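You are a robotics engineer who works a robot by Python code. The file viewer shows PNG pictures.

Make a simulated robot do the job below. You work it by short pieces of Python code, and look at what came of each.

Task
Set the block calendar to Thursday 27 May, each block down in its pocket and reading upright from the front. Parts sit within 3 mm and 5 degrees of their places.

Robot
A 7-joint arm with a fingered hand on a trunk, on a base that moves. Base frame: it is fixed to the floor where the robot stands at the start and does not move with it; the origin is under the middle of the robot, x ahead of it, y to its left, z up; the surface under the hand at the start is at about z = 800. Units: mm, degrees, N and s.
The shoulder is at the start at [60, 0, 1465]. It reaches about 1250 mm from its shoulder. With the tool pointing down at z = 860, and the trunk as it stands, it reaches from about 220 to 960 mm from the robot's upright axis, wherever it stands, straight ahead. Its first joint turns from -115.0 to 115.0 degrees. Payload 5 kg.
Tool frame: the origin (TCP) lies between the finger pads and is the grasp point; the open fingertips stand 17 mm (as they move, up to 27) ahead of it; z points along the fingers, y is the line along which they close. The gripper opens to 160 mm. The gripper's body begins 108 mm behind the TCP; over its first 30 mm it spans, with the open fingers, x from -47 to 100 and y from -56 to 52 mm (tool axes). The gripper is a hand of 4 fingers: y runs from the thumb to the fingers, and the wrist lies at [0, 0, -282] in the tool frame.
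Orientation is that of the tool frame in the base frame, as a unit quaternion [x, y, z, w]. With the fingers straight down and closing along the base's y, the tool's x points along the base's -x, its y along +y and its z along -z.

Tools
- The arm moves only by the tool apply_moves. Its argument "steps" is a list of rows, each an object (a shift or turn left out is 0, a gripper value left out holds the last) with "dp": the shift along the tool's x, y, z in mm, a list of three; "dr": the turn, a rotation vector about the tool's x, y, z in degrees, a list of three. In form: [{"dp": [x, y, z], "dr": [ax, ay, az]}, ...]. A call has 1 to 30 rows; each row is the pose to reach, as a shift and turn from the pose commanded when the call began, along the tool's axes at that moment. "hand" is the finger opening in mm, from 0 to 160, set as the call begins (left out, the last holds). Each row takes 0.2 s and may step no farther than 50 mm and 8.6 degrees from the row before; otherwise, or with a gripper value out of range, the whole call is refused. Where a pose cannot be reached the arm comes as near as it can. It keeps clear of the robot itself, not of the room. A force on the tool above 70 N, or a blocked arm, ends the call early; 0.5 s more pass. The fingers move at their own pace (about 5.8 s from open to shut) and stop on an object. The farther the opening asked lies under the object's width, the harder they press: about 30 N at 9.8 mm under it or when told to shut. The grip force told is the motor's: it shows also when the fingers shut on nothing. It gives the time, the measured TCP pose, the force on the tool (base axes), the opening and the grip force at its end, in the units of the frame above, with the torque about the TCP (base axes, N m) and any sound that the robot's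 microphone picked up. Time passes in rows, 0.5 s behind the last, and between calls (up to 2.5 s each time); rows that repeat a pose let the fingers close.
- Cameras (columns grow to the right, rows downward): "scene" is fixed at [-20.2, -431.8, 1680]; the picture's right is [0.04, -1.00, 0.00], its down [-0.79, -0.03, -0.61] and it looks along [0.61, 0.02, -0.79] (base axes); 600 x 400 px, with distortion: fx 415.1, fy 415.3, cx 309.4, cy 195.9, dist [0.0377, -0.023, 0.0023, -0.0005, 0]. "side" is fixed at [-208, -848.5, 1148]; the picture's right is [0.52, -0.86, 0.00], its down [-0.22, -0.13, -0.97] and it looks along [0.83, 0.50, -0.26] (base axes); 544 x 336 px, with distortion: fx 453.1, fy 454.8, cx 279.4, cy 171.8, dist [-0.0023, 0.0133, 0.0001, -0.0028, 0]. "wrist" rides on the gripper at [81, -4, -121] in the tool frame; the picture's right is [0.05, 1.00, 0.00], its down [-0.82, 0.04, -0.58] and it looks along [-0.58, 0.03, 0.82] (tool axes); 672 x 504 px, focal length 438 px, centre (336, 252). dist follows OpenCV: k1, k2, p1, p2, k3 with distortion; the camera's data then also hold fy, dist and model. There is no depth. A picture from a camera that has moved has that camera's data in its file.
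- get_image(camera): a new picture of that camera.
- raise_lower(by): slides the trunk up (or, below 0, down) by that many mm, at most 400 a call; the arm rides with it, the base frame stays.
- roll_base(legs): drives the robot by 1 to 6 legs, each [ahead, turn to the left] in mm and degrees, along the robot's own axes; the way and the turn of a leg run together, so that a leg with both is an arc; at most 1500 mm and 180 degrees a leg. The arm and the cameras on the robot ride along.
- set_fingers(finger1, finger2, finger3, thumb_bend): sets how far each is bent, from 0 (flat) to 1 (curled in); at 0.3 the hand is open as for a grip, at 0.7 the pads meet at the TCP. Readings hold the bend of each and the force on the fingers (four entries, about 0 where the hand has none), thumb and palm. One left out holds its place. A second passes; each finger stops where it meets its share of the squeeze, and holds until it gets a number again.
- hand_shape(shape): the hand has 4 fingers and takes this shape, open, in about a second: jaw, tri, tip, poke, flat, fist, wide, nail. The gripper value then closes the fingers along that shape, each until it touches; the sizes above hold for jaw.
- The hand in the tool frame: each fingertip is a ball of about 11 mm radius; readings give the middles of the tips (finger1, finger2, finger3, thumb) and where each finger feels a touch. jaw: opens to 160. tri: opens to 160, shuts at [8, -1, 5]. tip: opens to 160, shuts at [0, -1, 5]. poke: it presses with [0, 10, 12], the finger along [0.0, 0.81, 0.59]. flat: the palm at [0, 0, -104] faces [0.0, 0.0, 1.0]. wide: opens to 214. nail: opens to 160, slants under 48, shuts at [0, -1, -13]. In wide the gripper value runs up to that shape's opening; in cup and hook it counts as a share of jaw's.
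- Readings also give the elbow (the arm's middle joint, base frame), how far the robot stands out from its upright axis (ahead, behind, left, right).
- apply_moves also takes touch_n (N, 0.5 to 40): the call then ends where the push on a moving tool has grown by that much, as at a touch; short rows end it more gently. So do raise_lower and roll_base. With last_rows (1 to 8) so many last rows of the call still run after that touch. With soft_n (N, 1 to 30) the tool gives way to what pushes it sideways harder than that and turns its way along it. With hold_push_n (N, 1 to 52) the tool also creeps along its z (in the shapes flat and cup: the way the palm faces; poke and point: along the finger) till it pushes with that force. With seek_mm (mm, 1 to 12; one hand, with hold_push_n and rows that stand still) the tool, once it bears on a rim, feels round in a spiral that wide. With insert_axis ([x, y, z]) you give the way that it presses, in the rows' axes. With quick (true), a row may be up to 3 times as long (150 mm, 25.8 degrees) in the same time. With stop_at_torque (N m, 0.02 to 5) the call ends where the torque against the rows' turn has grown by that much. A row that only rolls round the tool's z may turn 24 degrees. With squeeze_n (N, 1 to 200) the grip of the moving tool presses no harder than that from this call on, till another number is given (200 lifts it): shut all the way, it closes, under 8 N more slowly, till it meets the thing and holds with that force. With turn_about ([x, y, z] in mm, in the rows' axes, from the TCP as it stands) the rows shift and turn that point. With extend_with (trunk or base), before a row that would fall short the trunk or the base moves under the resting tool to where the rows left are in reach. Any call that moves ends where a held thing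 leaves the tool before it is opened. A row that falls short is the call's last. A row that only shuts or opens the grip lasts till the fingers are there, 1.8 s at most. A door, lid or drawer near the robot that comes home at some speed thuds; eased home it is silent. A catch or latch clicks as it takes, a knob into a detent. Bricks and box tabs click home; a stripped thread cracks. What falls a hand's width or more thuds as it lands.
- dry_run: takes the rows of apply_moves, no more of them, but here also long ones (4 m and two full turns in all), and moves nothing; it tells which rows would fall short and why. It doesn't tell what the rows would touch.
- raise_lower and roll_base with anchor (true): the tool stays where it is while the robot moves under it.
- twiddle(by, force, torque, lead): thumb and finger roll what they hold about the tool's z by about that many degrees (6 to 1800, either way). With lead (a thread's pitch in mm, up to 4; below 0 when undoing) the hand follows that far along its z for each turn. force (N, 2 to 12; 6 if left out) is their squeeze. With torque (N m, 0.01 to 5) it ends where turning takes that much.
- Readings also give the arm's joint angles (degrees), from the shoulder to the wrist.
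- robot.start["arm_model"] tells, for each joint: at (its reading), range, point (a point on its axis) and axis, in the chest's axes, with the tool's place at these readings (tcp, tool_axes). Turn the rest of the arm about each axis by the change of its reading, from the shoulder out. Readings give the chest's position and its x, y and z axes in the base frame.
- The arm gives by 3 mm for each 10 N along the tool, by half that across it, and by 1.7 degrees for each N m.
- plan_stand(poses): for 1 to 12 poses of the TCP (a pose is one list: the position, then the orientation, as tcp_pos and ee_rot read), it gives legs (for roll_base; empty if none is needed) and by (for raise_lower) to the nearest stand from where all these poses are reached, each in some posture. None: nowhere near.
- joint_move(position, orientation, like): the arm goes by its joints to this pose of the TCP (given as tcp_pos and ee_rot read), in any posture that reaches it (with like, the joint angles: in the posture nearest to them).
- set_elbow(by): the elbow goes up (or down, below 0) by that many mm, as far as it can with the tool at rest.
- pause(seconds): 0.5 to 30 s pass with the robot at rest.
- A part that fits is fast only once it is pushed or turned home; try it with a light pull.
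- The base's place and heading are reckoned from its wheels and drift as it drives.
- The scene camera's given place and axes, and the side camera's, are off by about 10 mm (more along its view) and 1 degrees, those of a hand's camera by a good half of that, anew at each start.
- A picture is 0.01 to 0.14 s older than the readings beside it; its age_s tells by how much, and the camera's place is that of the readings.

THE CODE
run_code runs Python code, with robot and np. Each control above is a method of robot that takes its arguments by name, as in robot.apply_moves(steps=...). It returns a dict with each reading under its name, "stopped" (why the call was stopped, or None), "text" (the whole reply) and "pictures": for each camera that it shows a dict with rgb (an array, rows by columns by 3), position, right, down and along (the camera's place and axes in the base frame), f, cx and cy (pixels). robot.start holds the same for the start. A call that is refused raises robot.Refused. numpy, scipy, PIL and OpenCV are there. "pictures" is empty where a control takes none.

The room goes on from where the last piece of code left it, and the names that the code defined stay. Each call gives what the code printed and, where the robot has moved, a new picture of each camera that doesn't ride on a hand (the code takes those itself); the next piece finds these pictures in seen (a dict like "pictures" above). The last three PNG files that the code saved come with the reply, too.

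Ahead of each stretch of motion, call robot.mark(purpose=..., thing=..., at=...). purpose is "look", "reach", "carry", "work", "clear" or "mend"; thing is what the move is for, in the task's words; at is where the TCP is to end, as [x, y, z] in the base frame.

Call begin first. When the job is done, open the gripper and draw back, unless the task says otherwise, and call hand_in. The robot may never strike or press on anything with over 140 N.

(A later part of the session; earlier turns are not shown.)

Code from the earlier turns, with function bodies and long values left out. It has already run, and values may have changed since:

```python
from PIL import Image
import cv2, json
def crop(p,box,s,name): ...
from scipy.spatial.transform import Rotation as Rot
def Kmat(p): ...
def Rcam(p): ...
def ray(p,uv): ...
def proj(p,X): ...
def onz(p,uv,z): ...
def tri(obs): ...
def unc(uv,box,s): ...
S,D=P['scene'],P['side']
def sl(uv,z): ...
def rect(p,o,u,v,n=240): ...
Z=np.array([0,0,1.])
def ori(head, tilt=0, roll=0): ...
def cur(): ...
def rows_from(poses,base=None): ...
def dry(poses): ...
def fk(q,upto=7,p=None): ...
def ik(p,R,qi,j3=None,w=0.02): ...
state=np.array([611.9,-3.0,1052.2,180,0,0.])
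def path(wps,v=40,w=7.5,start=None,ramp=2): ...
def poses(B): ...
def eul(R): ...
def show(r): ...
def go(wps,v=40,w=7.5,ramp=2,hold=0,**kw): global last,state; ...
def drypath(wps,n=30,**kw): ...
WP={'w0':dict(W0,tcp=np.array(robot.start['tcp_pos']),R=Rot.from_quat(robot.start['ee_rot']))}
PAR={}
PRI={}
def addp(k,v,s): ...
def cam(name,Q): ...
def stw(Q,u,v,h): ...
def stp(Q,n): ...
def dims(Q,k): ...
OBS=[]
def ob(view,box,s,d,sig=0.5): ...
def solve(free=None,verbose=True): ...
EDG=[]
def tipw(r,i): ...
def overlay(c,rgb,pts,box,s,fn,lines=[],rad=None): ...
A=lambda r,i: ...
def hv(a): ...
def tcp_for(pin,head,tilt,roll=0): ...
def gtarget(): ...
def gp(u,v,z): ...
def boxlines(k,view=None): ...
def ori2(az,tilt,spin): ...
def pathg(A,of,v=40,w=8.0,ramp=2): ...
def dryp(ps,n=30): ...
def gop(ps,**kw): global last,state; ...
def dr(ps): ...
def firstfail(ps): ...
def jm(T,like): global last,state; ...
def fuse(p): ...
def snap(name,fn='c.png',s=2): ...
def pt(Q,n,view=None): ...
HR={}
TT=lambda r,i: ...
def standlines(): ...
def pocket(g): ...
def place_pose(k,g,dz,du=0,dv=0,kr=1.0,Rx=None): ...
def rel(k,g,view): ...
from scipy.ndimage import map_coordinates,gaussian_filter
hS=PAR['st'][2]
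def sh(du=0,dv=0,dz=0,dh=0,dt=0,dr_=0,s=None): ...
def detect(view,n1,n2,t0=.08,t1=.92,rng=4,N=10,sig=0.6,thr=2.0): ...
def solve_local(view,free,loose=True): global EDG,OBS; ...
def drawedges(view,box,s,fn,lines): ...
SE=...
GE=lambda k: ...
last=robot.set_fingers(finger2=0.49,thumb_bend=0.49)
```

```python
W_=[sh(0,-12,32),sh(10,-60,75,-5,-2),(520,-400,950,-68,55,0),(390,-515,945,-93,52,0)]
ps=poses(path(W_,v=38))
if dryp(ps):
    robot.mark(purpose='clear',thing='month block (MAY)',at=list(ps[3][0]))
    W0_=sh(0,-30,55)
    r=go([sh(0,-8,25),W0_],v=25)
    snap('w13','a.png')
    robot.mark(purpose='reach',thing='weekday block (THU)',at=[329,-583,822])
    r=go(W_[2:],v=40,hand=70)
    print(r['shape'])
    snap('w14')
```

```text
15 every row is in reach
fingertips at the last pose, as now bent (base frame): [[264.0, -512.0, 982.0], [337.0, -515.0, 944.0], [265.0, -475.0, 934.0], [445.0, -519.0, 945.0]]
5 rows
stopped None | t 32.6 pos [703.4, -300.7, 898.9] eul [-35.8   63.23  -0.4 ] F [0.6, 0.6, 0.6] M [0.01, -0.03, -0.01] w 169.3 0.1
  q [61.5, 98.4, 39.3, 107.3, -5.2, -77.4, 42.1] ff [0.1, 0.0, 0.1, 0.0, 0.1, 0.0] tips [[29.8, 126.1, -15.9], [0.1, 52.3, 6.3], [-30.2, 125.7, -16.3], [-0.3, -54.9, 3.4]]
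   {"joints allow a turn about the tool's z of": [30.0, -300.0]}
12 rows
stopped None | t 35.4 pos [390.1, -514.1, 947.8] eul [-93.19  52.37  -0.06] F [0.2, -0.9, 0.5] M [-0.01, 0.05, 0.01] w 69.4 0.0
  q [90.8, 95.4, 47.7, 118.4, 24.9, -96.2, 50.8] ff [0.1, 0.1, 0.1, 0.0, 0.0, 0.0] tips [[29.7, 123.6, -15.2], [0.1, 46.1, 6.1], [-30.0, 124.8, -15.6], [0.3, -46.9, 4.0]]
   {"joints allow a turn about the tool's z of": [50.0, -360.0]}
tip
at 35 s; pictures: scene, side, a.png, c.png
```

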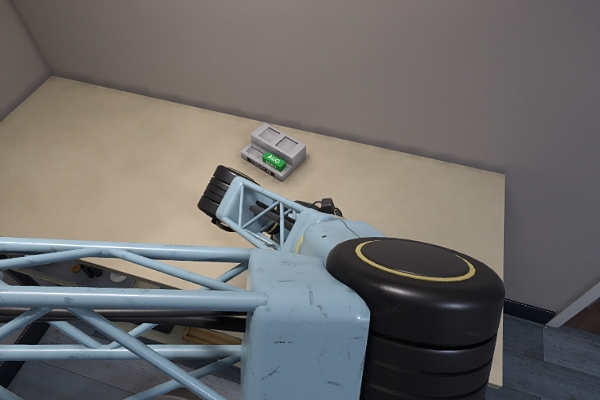

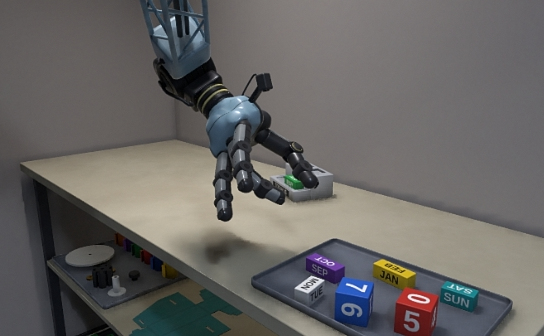

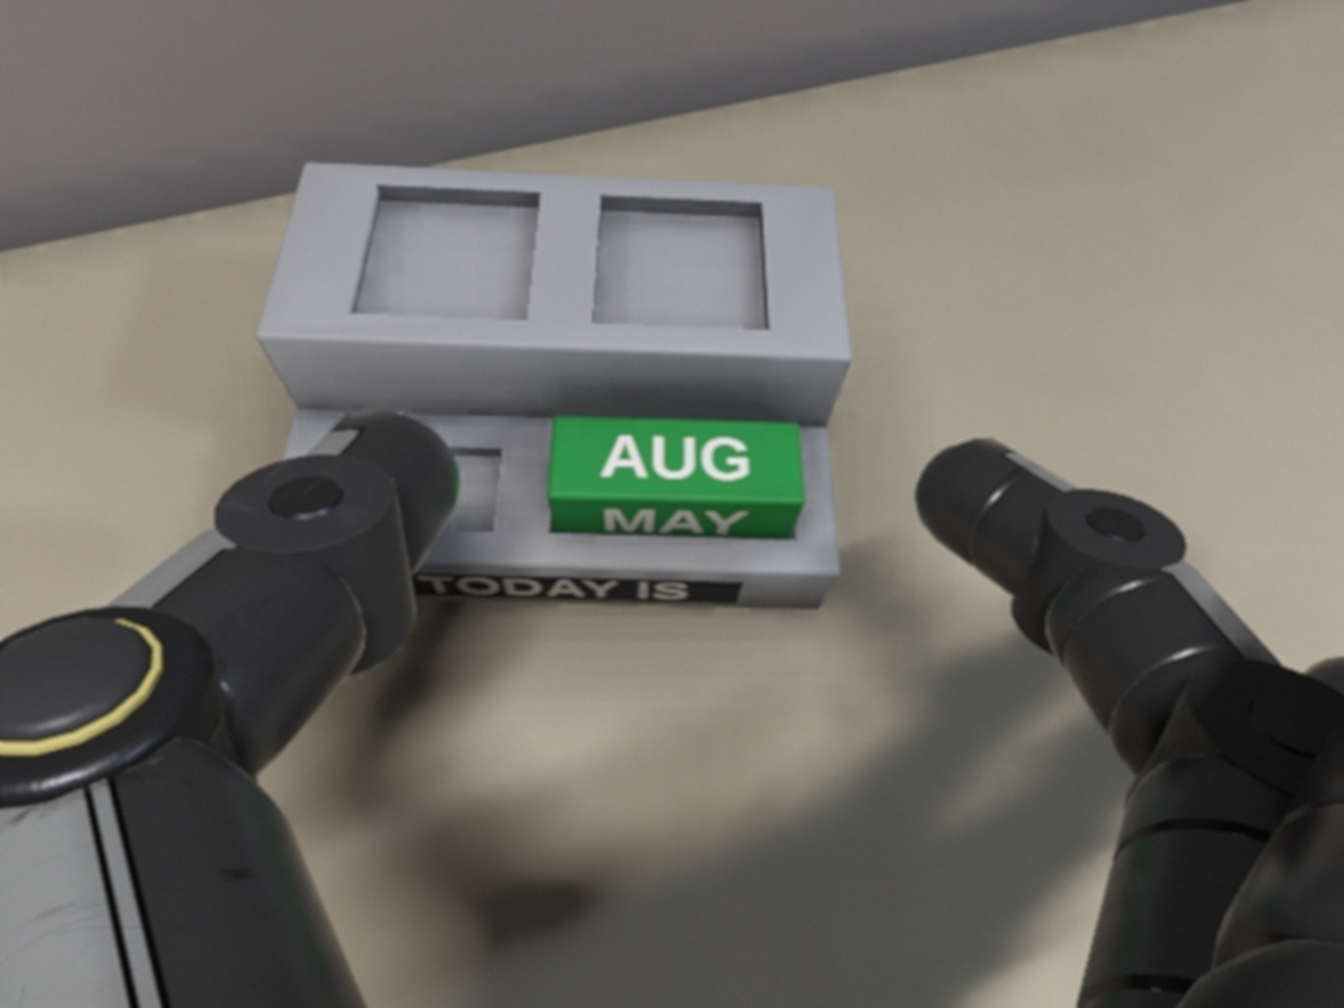

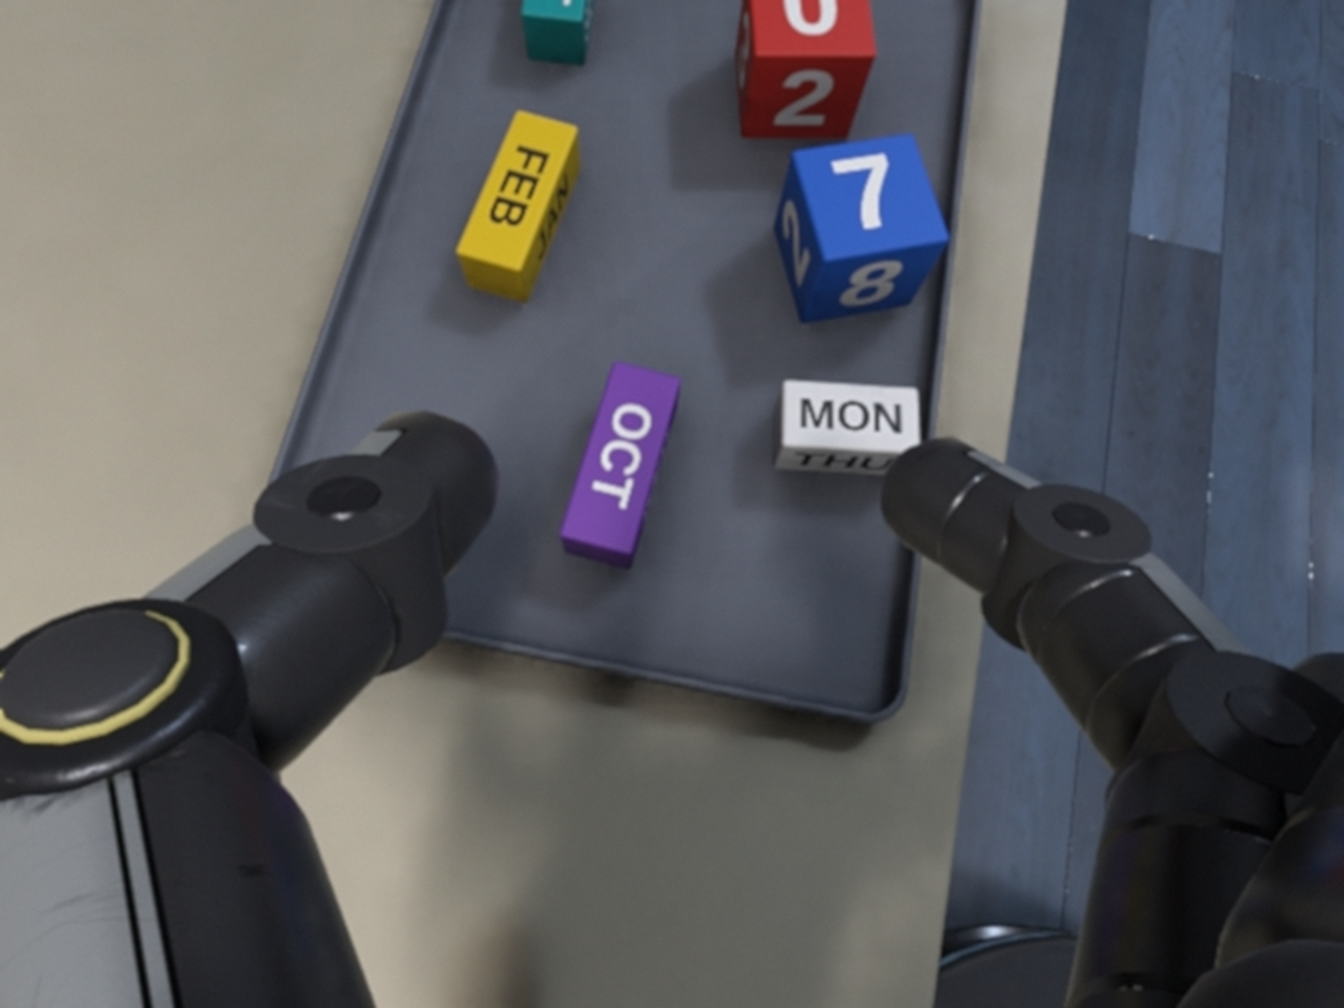

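```python
EDG[:]=[e for e in EDG if e[0]!='w11']
for k in 'wbrpy':addp(k+'3',PAR[k]+[0,-10,0],[30,30,15])
ob('w14',(0,0),2,[(('w3',1,1,1),(784,380)),(('w3',1,-1,1),(918,388)),(('w3',-1,1,1),(781,446)),(('w3',-1,1,-1),(775,469)),
(('b3',1,1,1),(793,149)),(('b3',1,-1,1),(913,135)),(('b3',-1,-1,1),(950,240)),(('b3',-1,1,1),(818,260)),(('b3',-1,1,-1),(801,322)),(('b3',-1,-1,-1),(909,306)),
(('r3',-1,1,1),(751,52)),(('r3',-1,-1,1),(876,57)),(('r3',-1,1,-1),(741,136)),(('r3',-1,-1,-1),(846,139)),
(('p3',-1,1,1),(613,362)),(('p3',1,1,1),(681,378)),(('p3',1,-1,1),(633,557)),(('p3',-1,-1,1),(560,538)),
(('y3',-1,1,1),(517,110)),(('y3',1,1,1),(577,125)),(('y3',1,-1,1),(522,270)),(('y3',-1,-1,1),(456,254))],0.5)
# scene camera after the tray's shift
Snow=dict(S);Snow['rgb']=seen['side']['rgb']
solve(['w3','b3','r3','p3','y3'])
c14=cam('w14',PAR)
print('rim',[onz(c14,unc(u,(0,0),2),814)[:2] for u in[(932,400),(941,400),(964,130),(972,130),(901,680),(909,680)]])
print([pt(PAR,('w3',a,-1,1)) for a in(-1,0,1)])
overlay(cam('D',PAR),seen['side']['rgb'],[],(240,225,520,336),5,'a.png',sum([boxlines(k+'3') for k in 'wbrpy'],[]))
overlay(c14,WP['w14']['rgb'],[],(210,0,510,290),4,'b.png',sum([boxlines(k+'3') for k in 'wbrpy'],[]))
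```

```text
D pts rms 0.44 max 1.73
S pts rms 0.31 max 1.01
w1 pts rms 0.31 max 1.25
w10 pts rms 0.42 max 1.1
w14 pts rms 0.71 max 2.69
w2 pts rms 0.62 max 1.99
w3 pts rms 0.96 max 2.46
w4 pts rms 0.7 max 2.12
w9 pts rms 0.5 max 1.89
w3 [ 325.64 -582.03  -93.5 ] +- [0.26 0.22 0.5 ]
b3 [ 317.87 -654.55  -80.8 ] +- [0.19 0.19 0.36]
r3 [ 331.32 -735.06  -91.91] +- [0.35 0.24 0.64]
p3 [ 402.86 -568.94  164.28] +- [0.2  0.18 0.32]
y3 [ 438.6  -672.1   162.54] +- [0.21 0.23 0.36]
rim [array([ 292.7, -593.3]), array([ 289.44, -593.27]), array([ 265.95, -709.2 ]), array([ 262.72, -709.22]), array([ 314.52, -495.64]), array([ 311.91, -495.57])]
[array([ 303.05, -569.08,  826.91]), array([ 302.34, -580.6 ,  826.91]), array([ 301.64, -592.13,  826.91])]
at 35 s; pictures: a.png, b.png
```

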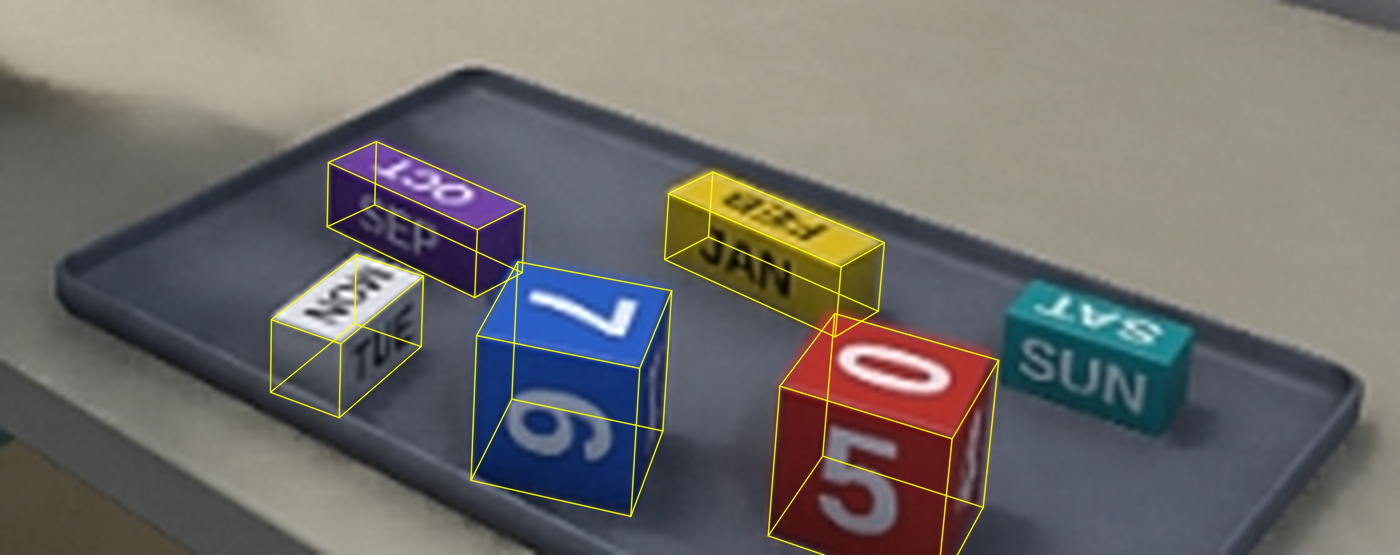

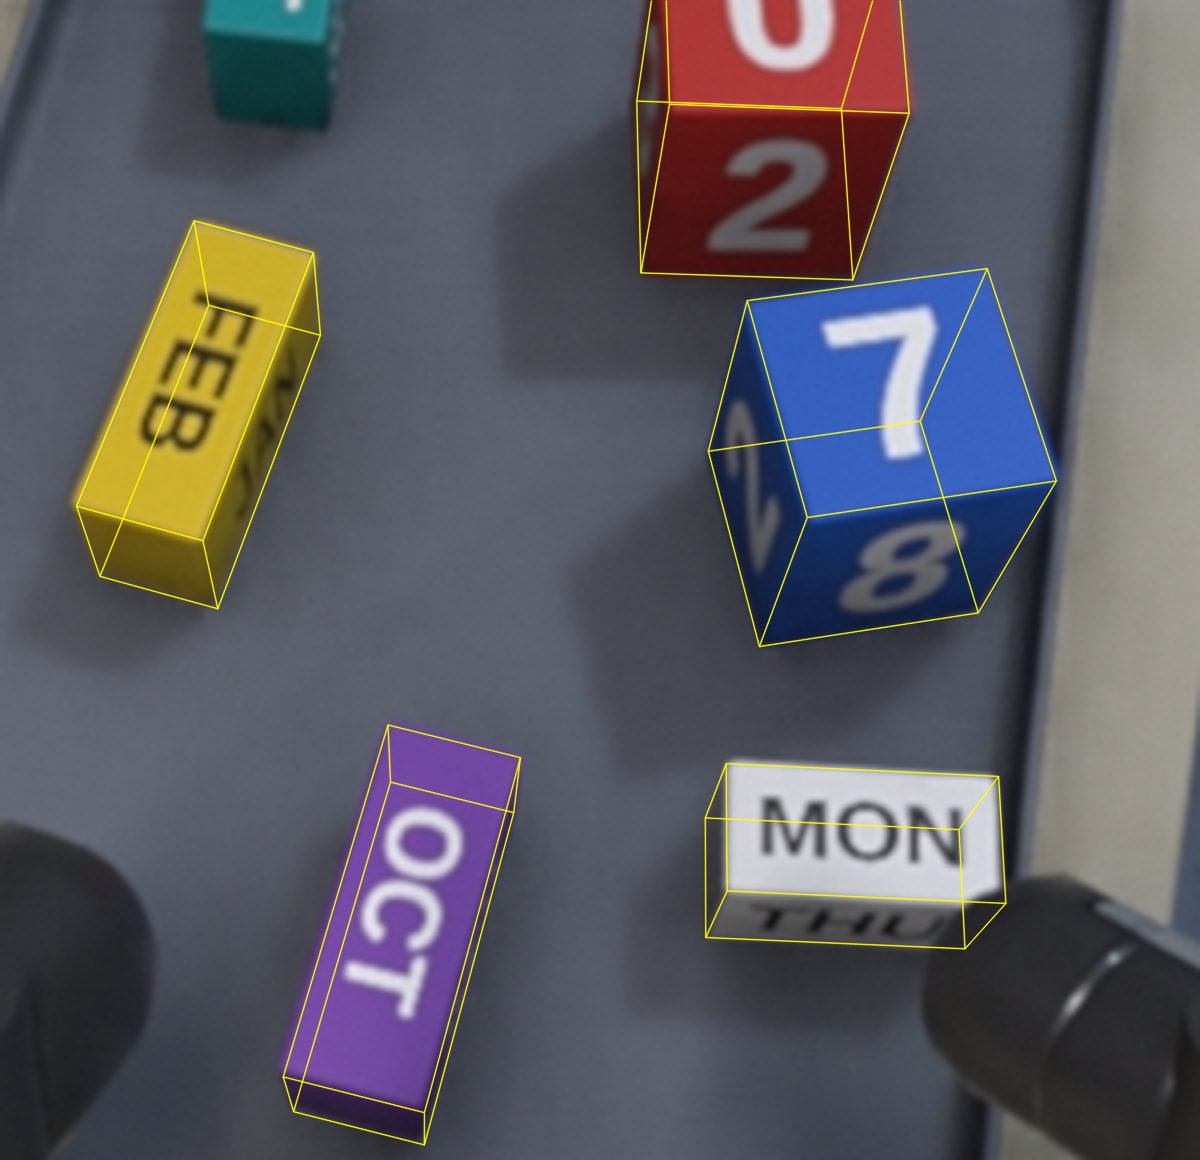

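```python
ob('w13',(0,0),2,[('up.BL',(305,163)),('up.BR',(834,187)),('up.FL',(256,336)),('up.FR',(851,360)),('c1.BL',(378,185)),('c1.BR',(541,193)),('c1.FL',(351,313)),('c1.FR',(528,320)),('c2.BL',(601,195)),('c2.BR',(763,202)),('c2.FL',(591,323)),('c2.FR',(770,329)),('lo.FR',(839,574)),('bot.FR',(819,607)),('lo.BL',(296,408)),('lo.BR',(828,427)),('wk.BR',(502,448))],0.5)
ob('w7',(0,0),2,[(('p3',1,1,-1),(452,156)),(('p3',1,-1,-1),(898,225)),(('p3',1,1,1),(425,286)),(('p3',1,-1,1),(920,352)),(('p3',-1,1,1),(436,398)),(('p3',-1,-1,1),(857,444)),(('y3',1,-1,-1),(335,403))],0.8)
ob('w8',(0,0),1,[(('y3',1,1,-1),(50,46)),(('y3',1,-1,-1),(199,71)),(('y3',1,1,1),(34,81)),(('y3',1,-1,1),(191.5,107)),(('y3',-1,1,1),(52,120.5)),(('y3',-1,-1,1),(195,141.5)),(('p3',-1,1,1),(246,35)),(('p3',-1,-1,1),(410,60))],0.8)
solve()
```

```text
D pts rms 0.45 max 1.72
S pts rms 0.31 max 1.04
w1 pts rms 0.32 max 1.3
w10 pts rms 0.41 max 1.18
w13 pts rms 0.49 max 1.37
w14 pts rms 0.66 max 2.36
w2 pts rms 0.64 max 2.07
w3 pts rms 0.94 max 2.16
w4 pts rms 0.71 max 2.1
w7 pts rms 0.68 max 1.65
w8 pts rms 0.72 max 1.42
w9 pts rms 0.5 max 1.83
S [-0.29 -2.03  5.85 -0.18  0.92  0.11] +- [3.37 2.78 1.72 0.15 0.18 0.1 ]
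D [ 4.78 -7.54  0.51 -0.18 -0.05 -0.11] +- [1.95 1.74 2.7  0.11 0.12 0.17]
W [ -4.06  -4.34 -10.05   0.     0.09   0.38] +- [0.44 0.44 0.7  0.09 0.09 0.1 ]
z [802.85   0.69] +- [0.81 0.8 ]
st [ 736.38 -285.77  -35.29] +- [0.67 0.42 0.13]
sd [ 74.35  45.78 106.93  24.78  56.3    9.48  34.89  54.4   99.53  63.47 -16.84  -2.02   8.29  53.37   4.39   5.4 ] +- [0.22 0.2  0.36 0.35 0.38 0.18 0.21 0.23 0.34 0.22 0.23 0.21 0.08 0.18 0.42 0.34]
bd [43.27 23.19 63.81 46.14] +- [0.18 0.1  0.23 0.42]
g [ 486.52 -583.21  173.08] +- [0.74 0.49 0.32]
y [ 443.38 -661.22  162.68] +- [0.73 0.64 0.22]
p [ 405.84 -558.4   164.58] +- [0.64 0.49 0.19]
w [ 329.27 -572.26  -93.72] +- [0.85 0.7  0.83]
b [ 322.58 -644.69  -78.81] +- [0.86 0.72 0.58]
r [ 336.7  -724.84    1.58] +- [1.   0.86 0.68]
t [ 470. -750.  176.] +- [50. 50. 20.]
g2 [ 452.53 -543.2   171.43] +- [0.69 0.48 0.25]
gH [-0.2  -0.09 13.06  0.84  0.46  0.61] +- [0.46 0.33 0.74 0.47 0.48 0.31]
gH2 [-0.03 -0.1  12.76  0.67  0.39  0.57] +- [0.4 0.4 0.4 1.  3.  1. ]
w3 [ 326.71 -581.75  -93.78] +- [0.64 0.59 0.53]
b3 [ 318.95 -654.19  -80.89] +- [0.66 0.7  0.4 ]
r3 [ 332.44 -734.55  -92.05] +- [0.77 0.89 0.67]
p3 [ 403.65 -568.91  164.07] +- [0.53 0.46 0.22]
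y3 [ 439.77 -671.71  162.21] +- [0.6  0.65 0.27]
at 35 s; pictures: none, as the robot has not moved
```

```python
cw=pt(PAR,('w3',0,0,0));hw_=PAR['w3'][2]+180
def wp(z,u=0,v=0):return np.r_[(cw+u*hv(hw_)+v*hv(hw_-90))[:2],z,hw_,0,0]
W_=[(365,-540,935,-30,22,0),np.r_[wp(900)[:3],hw_-12,1,0],wp(850)]
ps=poses(path(W_+[wp(828)],v=25,w=8.3))
if dryp(ps):
    robot.mark(purpose='reach',thing='weekday block (THU)',at=list(wp(829)[:3]))
    r=go(W_,v=25,w=8.3,hand=54)
    p=snap('w15',None)
    overlay(cam('w15',PAR),p['rgb'],[tipw(last,1),tipw(last,3)],(0,0,672,504),2,'c.png',sum([boxlines(k+'3') for k in 'wbrp'],[]),rad=11)
```

```text
27 every row is in reach
fingertips at the last pose, as now bent (base frame): [[451.0, -559.0, 846.0], [370.0, -583.0, 825.0], [448.0, -619.0, 846.0], [279.0, -577.0, 827.0]]
26 rows
stopped None | t 41.0 pos [325.8, -581.1, 852.2] eul [86.19 -0.17  0.32] F [-0.3, 0.2, -0.7] M [-0.01, 0.01, 0.03] w 54.8 0.0
  q [68.9, 72.5, 4.7, 94.2, -20.3, 14.0, -43.9] ff [0.1, 0.0, 0.1, 0.0, 0.1, 0.0] tips [[30.1, 121.9, -12.7], [0.2, 37.5, 6.1], [-30.3, 122.7, -13.1], [-0.6, -38.7, 4.0]]
   {"joints allow a turn about the tool's z of": [290.0, -170.0]}
at 41 s; pictures: scene, side, c.png
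```

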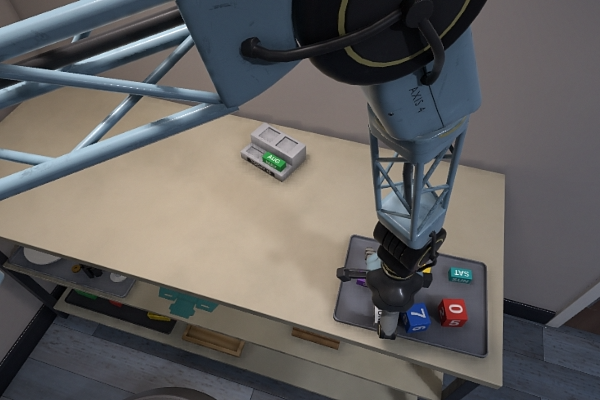

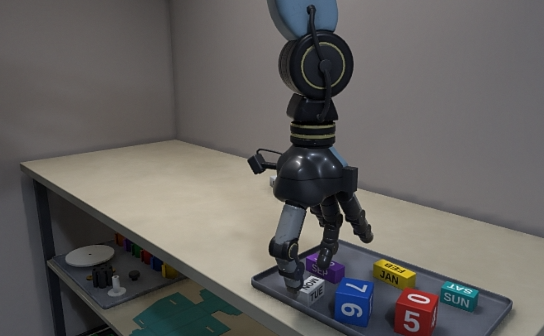

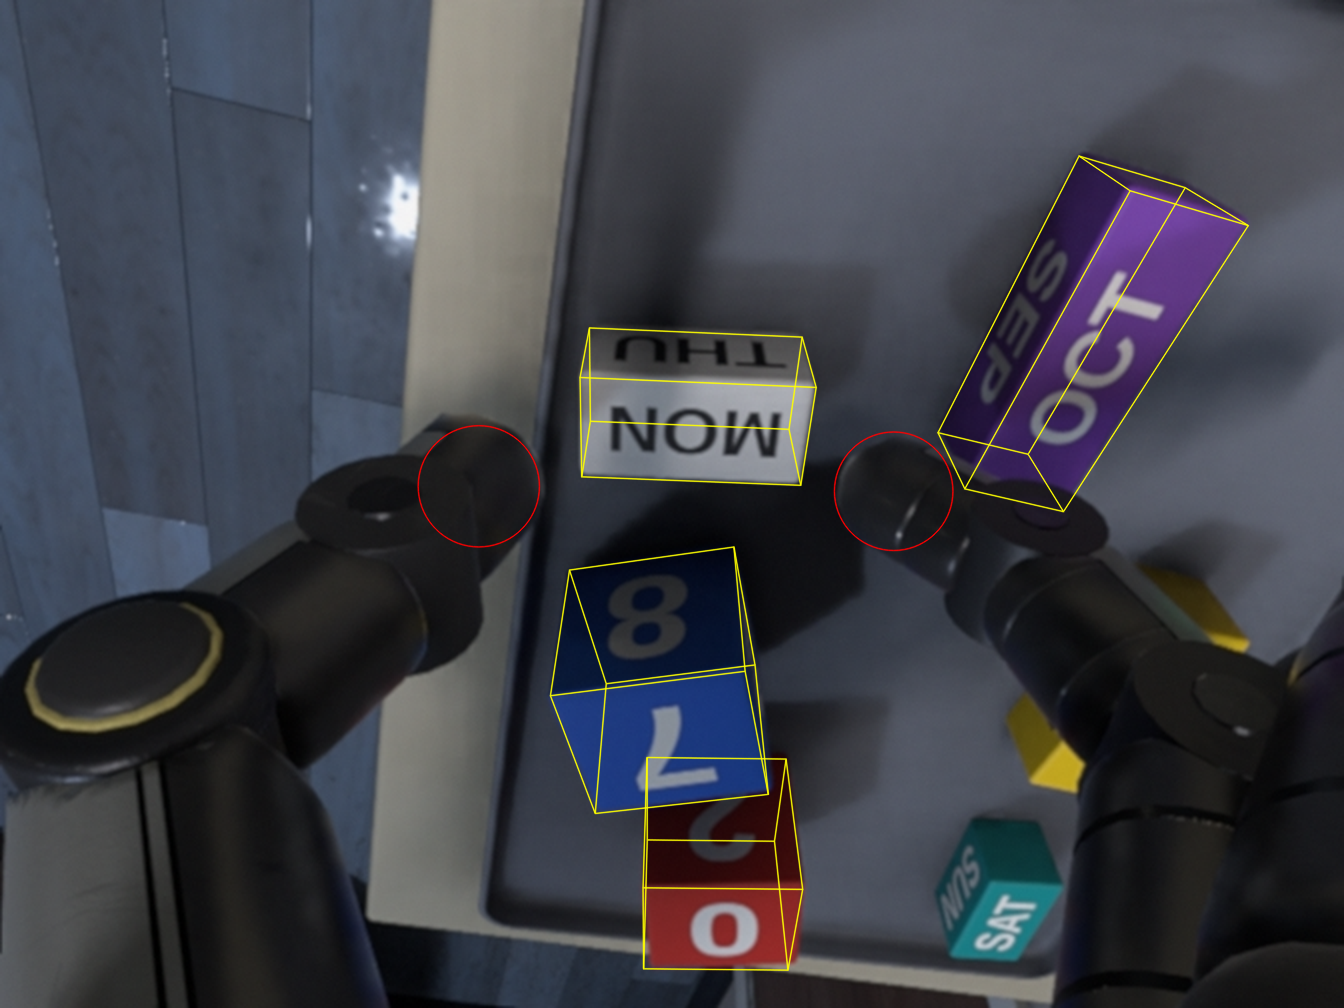

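```python
def true_pose(view):
    X=pt(PAR,('tool',(0,0,0)),view);R=Rot.from_rotvec(PAR['e'+view][3:],degrees=True)*WP[view]['R'];e=eul(R);e[0]+=360*round((state[3]-e[0])/360);return np.r_[X,e]
def topedges(k):return [((k,1,1,1),(k,1,-1,1)),((k,-1,1,1),(k,-1,-1,1)),((k,1,1,1),(k,-1,1,1)),((k,1,-1,1),(k,-1,-1,1))]
for e in topedges('w3')+topedges('b3')+[topedges('p3')[i] for i in(0,1,3)]+[(('w3',-1,1,-1),('w3',-1,-1,-1)),(('p3',1,1,-1),('p3',1,-1,-1))]+topedges('r3'):detect('w15',*e,rng=3,N=5,sig=1.0)
solve()
print(state,true_pose('w15'))
c15=cam('w15',PAR);c14=cam('w14',PAR)
for z in(811,813.5,816):print(z,[onz(c15,unc(u,(0,0),2),z)[:2] for u in[(533,420),(583,10),(483,870)]],[onz(c14,unc(u,(0,0),2),z)[:2] for u in[(941,400),(972,130),(909,680)]])
crop(WP['w15'],(180,130,480,330),4,'a.png')
```

```text
D pts rms 0.45 max 1.7
S pts rms 0.31 max 1.04
w1 pts rms 0.32 max 1.29
w10 pts rms 0.4 max 1.2
w13 pts rms 0.49 max 1.39
w14 pts rms 0.67 max 2.56
w15 edge rms 0.53
w2 pts rms 0.69 max 2.3
w3 pts rms 1.01 max 2.69
w4 pts rms 0.72 max 2.13
w7 pts rms 0.69 max 1.67
w8 pts rms 0.73 max 1.32
w9 pts rms 0.5 max 1.81
S [-1.1  -2.35  6.24 -0.2   0.97  0.12] +- [3.33 2.76 1.63 0.15 0.18 0.09]
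D [ 4.45 -7.79  0.57 -0.19 -0.03 -0.1 ] +- [1.93 1.71 2.63 0.1  0.12 0.17]
W [ -3.73  -4.31 -10.    -0.02   0.04   0.4 ] +- [0.38 0.36 0.52 0.07 0.08 0.09]
z [802.91   0.6 ] +- [0.75 0.77]
st [ 736.26 -285.87  -35.31] +- [0.6  0.42 0.12]
sd [ 74.32  45.76 106.89  24.77  56.28   9.47  34.87  54.38  99.49  63.44 -16.83  -2.01   8.29  53.35   4.39   5.4 ] +- [0.21 0.2  0.35 0.35 0.37 0.17 0.21 0.23 0.33 0.21 0.23 0.22 0.08 0.17 0.42 0.34]
bd [43.34 23.22 63.81 46.  ] +- [0.17 0.09 0.22 0.26]
g [ 486.61 -583.06  173.05] +- [0.68 0.47 0.33]
y [ 443.43 -661.07  162.64] +- [0.66 0.61 0.22]
p [ 405.91 -558.19  164.55] +- [0.56 0.45 0.19]
w [ 329.36 -572.04  -93.78] +- [0.79 0.68 0.83]
b [ 322.67 -644.47  -78.82] +- [0.8  0.7  0.58]
r [ 336.75 -724.65    1.57] +- [0.92 0.83 0.68]
t [ 470. -750.  176.] +- [50. 50. 20.]
g2 [ 452.65 -543.02  171.4 ] +- [0.62 0.45 0.25]
gH [-0.3   0.1  13.1   0.88  0.47  0.61] +- [0.39 0.26 0.65 0.47 0.48 0.31]
gH2 [-0.03 -0.1  12.76  0.67  0.39  0.57] +- [0.4 0.4 0.4 1.  3.  1. ]
w3 [ 326.75 -581.42  -93.9 ] +- [0.38 0.41 0.39]
b3 [ 319.07 -653.89  -80.51] +- [0.43 0.57 0.35]
r3 [ 333.15 -734.    -91.42] +- [0.53 0.78 0.6 ]
p3 [ 403.66 -568.58  164.04] +- [0.36 0.34 0.21]
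y3 [ 439.81 -671.36  162.23] +- [0.46 0.57 0.27]
[ 326.71 -581.75  850.     86.22    0.      0.  ] [ 325.97 -581.32  852.71   86.07   -0.22    0.31]
811 [array([ 291.34, -587.41]), array([ 308.87, -508.28]), array([ 254.53, -761.04])] [array([ 289.61, -593.9 ]), array([ 263.1, -710.4]), array([ 311.95, -495.46])]
813.5 [array([ 291.83, -585.97]), array([ 309.1 , -508.02]), array([ 255.57, -757.04])] [array([ 290.58, -592.81]), array([ 264.31, -708.29]), array([ 312.73, -495.23])]
816 [array([ 292.33, -584.54]), array([ 309.33, -507.76]), array([ 256.61, -753.03])] [array([ 291.56, -591.72]), array([ 265.51, -706.18]), array([ 313.51, -495.  ])]
at 41 s; pictures: a.png
```

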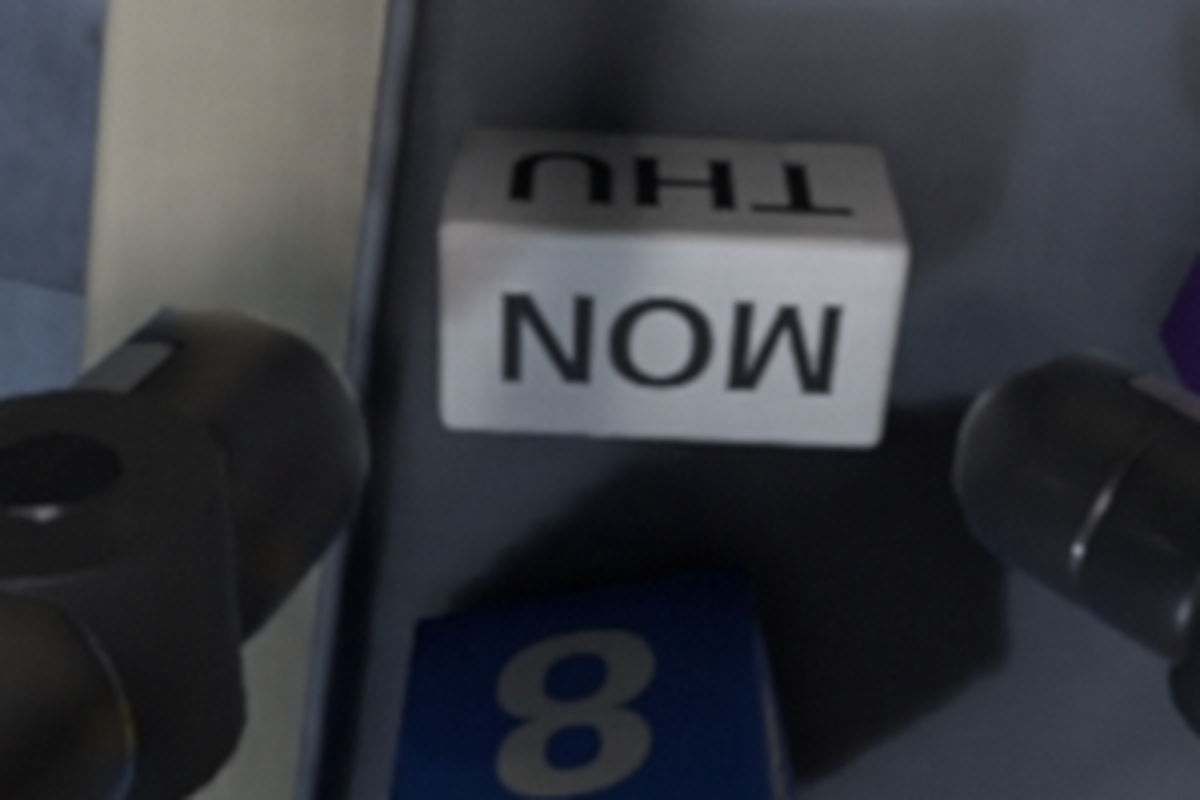

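```python
state=true_pose('w15')
cw=pt(PAR,('w3',0,0,0));hw_=PAR['w3'][2]+180
T=wp(828.8,v=0.3)
r=go([wp(842,v=.3),T],v=6,ramp=1,touch_n=3)
snap('w16',None);crop(WP['w16'],(180,130,520,340),4,'a.png')
if not r['stopped'] and max(r['finger forces'])<0.5:
    r=go([T],hold=3,hand=34,squeeze_n=8)
snap('w17',None);crop(WP['w17'],(180,130,520,340),4,'b.png')
```

```text
5 rows
stopped None | t 42.6 pos [325.6, -580.6, 829.5] eul [86.11 -0.16 -0.17] F [-0.9, 0.7, -1.1] M [0.0, -0.01, 0.02] w 54.8 0.0
  q [69.2, 75.1, 4.8, 92.3, -20.5, 13.1, -44.1] ff [0.0, 0.0, 0.0, 0.0, 0.1, 0.0] tips [[30.1, 121.9, -12.7], [0.2, 37.5, 6.1], [-30.3, 122.7, -13.1], [-0.6, -38.7, 4.0]]
   {"joints allow a turn about the tool's z of": [290.0, -160.0]}
4 rows
stopped None | t 44.1 pos [325.8, -580.0, 829.1] eul [86.11 -0.24 -0.09] F [-0.9, 1.2, 1.1] M [0.01, 0.07, 0.02] w 42.6 7.8
  q [69.1, 75.1, 4.7, 92.3, -20.4, 13.2, -44.0] ff [0.0, 6.6, 0.0, 0.0, 8.2, 0.0] tips [[29.3, 105.3, 0.9], [-0.3, 29.9, 6.0], [-30.7, 104.6, 1.4], [0.2, -35.3, 4.5]]
   {'mean force': [-0.76, -0.03, 0.87], 'touch': [None, [-0.3, 22.0, 5.9], None, [0.6, -26.1, 6.0]], "joints allow a turn about the tool's z of": [290.0, -160.0]}
at 44 s; pictures: scene, side, a.png, b.png
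```

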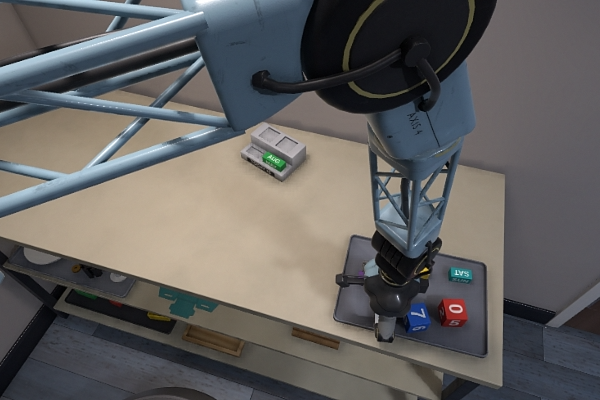

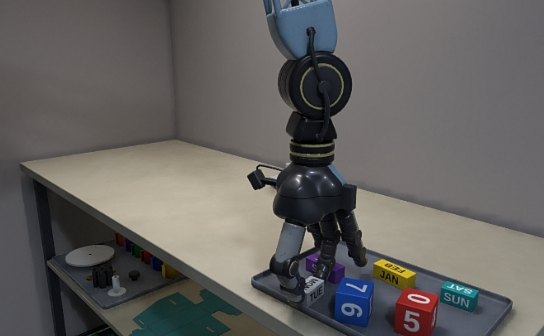

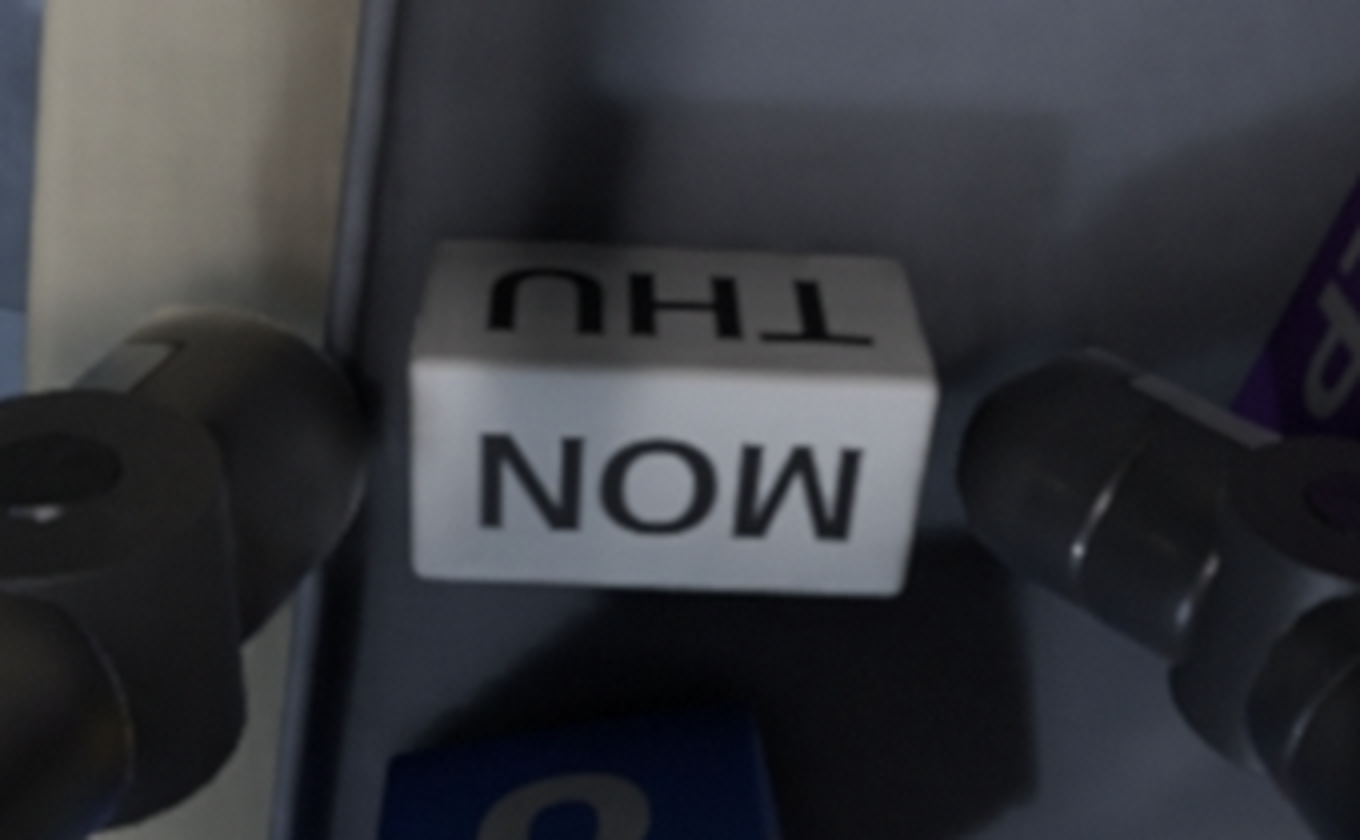

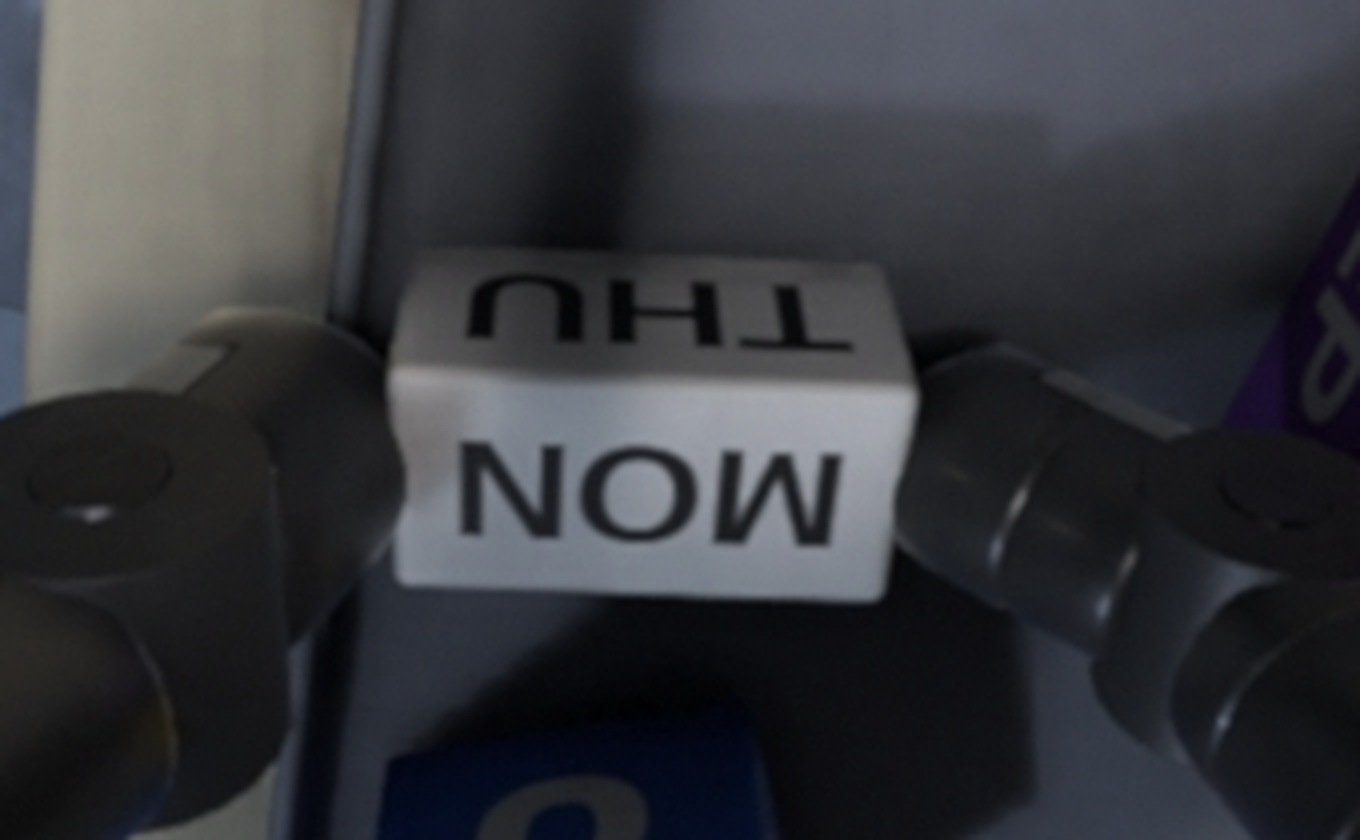

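```python
hS=PAR['st'][2]
wk=pocket('wk');Tw=np.r_[wk-7*hv(hS-90)+Z*50,hS+180,0,0]
W_=[state+[0,0,50,0,0,0],np.r_[(state[:2]+Tw[:2])/2+[-10,15],925,115,0,0],Tw+np.r_[-8*hv(hS)+Z*28,-1,0,0],Tw]
if dryp(poses(path(W_+[Tw-[0,0,30,0,0,0]],v=35))):
    robot.mark(purpose='carry',thing='weekday block (THU)',at=list(Tw[:3]-Z*26))
    r=go([state+[0,0,22,0,0,0]],v=9,ramp=1)
    snap('w18',None);crop(WP['w18'],(180,130,520,340),4,'a.png')
    if not r['stopped'] and r['finger forces'][1]>5 and r['grip_width']>40.5:
        r=go(W_,v=35,ramp=3)
        snap('w19')
```

```text
22 every row is in reach
fingertips at the last pose, as now bent (base frame): [[818.0, -156.0, 847.0], [799.0, -235.0, 843.0], [867.0, -191.0, 848.0], [761.0, -288.0, 845.0]]
4 rows
stopped None | t 45.2 pos [326.0, -580.7, 851.4] eul [86.11 -0.32 -0.17] F [-0.2, -0.1, -0.1] M [0.02, -0.03, 0.01] w 42.5 8.0
  q [69.4, 72.7, 5.0, 94.1, -20.4, 13.7, -44.1] ff [0.1, 6.7, 0.0, 0.1, 6.7, 0.0] tips [[29.7, 102.9, 1.1], [-0.3, 29.9, 6.0], [-29.8, 103.6, 1.3], [0.2, -35.3, 4.5]]
   {'touch': [None, [0.7, 22.0, 5.4], None, [0.2, -23.8, 4.1]], "joints allow a turn about the tool's z of": [290.0, -160.0]}
21 rows
stopped None | t 49.9 pos [781.2, -258.6, 878.6] eul [144.47  -0.18  -0.18] F [0.1, -0.2, 0.6] M [-0.03, 0.0, -0.01] w 42.5 8.1
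  q [29.6, 77.9, 16.0, 73.1, -29.5, 32.7, -55.2] ff [0.0, 6.7, 0.0, 0.0, 6.7, 0.0] tips [[29.7, 102.9, 1.1], [-0.3, 29.9, 6.0], [-29.8, 103.6, 1.3], [0.2, -35.3, 4.5]]
   {'touch': [None, [0.3, 22.2, 6.1], None, [0.4, -24.2, 3.4]], "joints allow a turn about the tool's z of": [280.0, -130.0]}
at 50 s; pictures: scene, side, a.png, c.png
```

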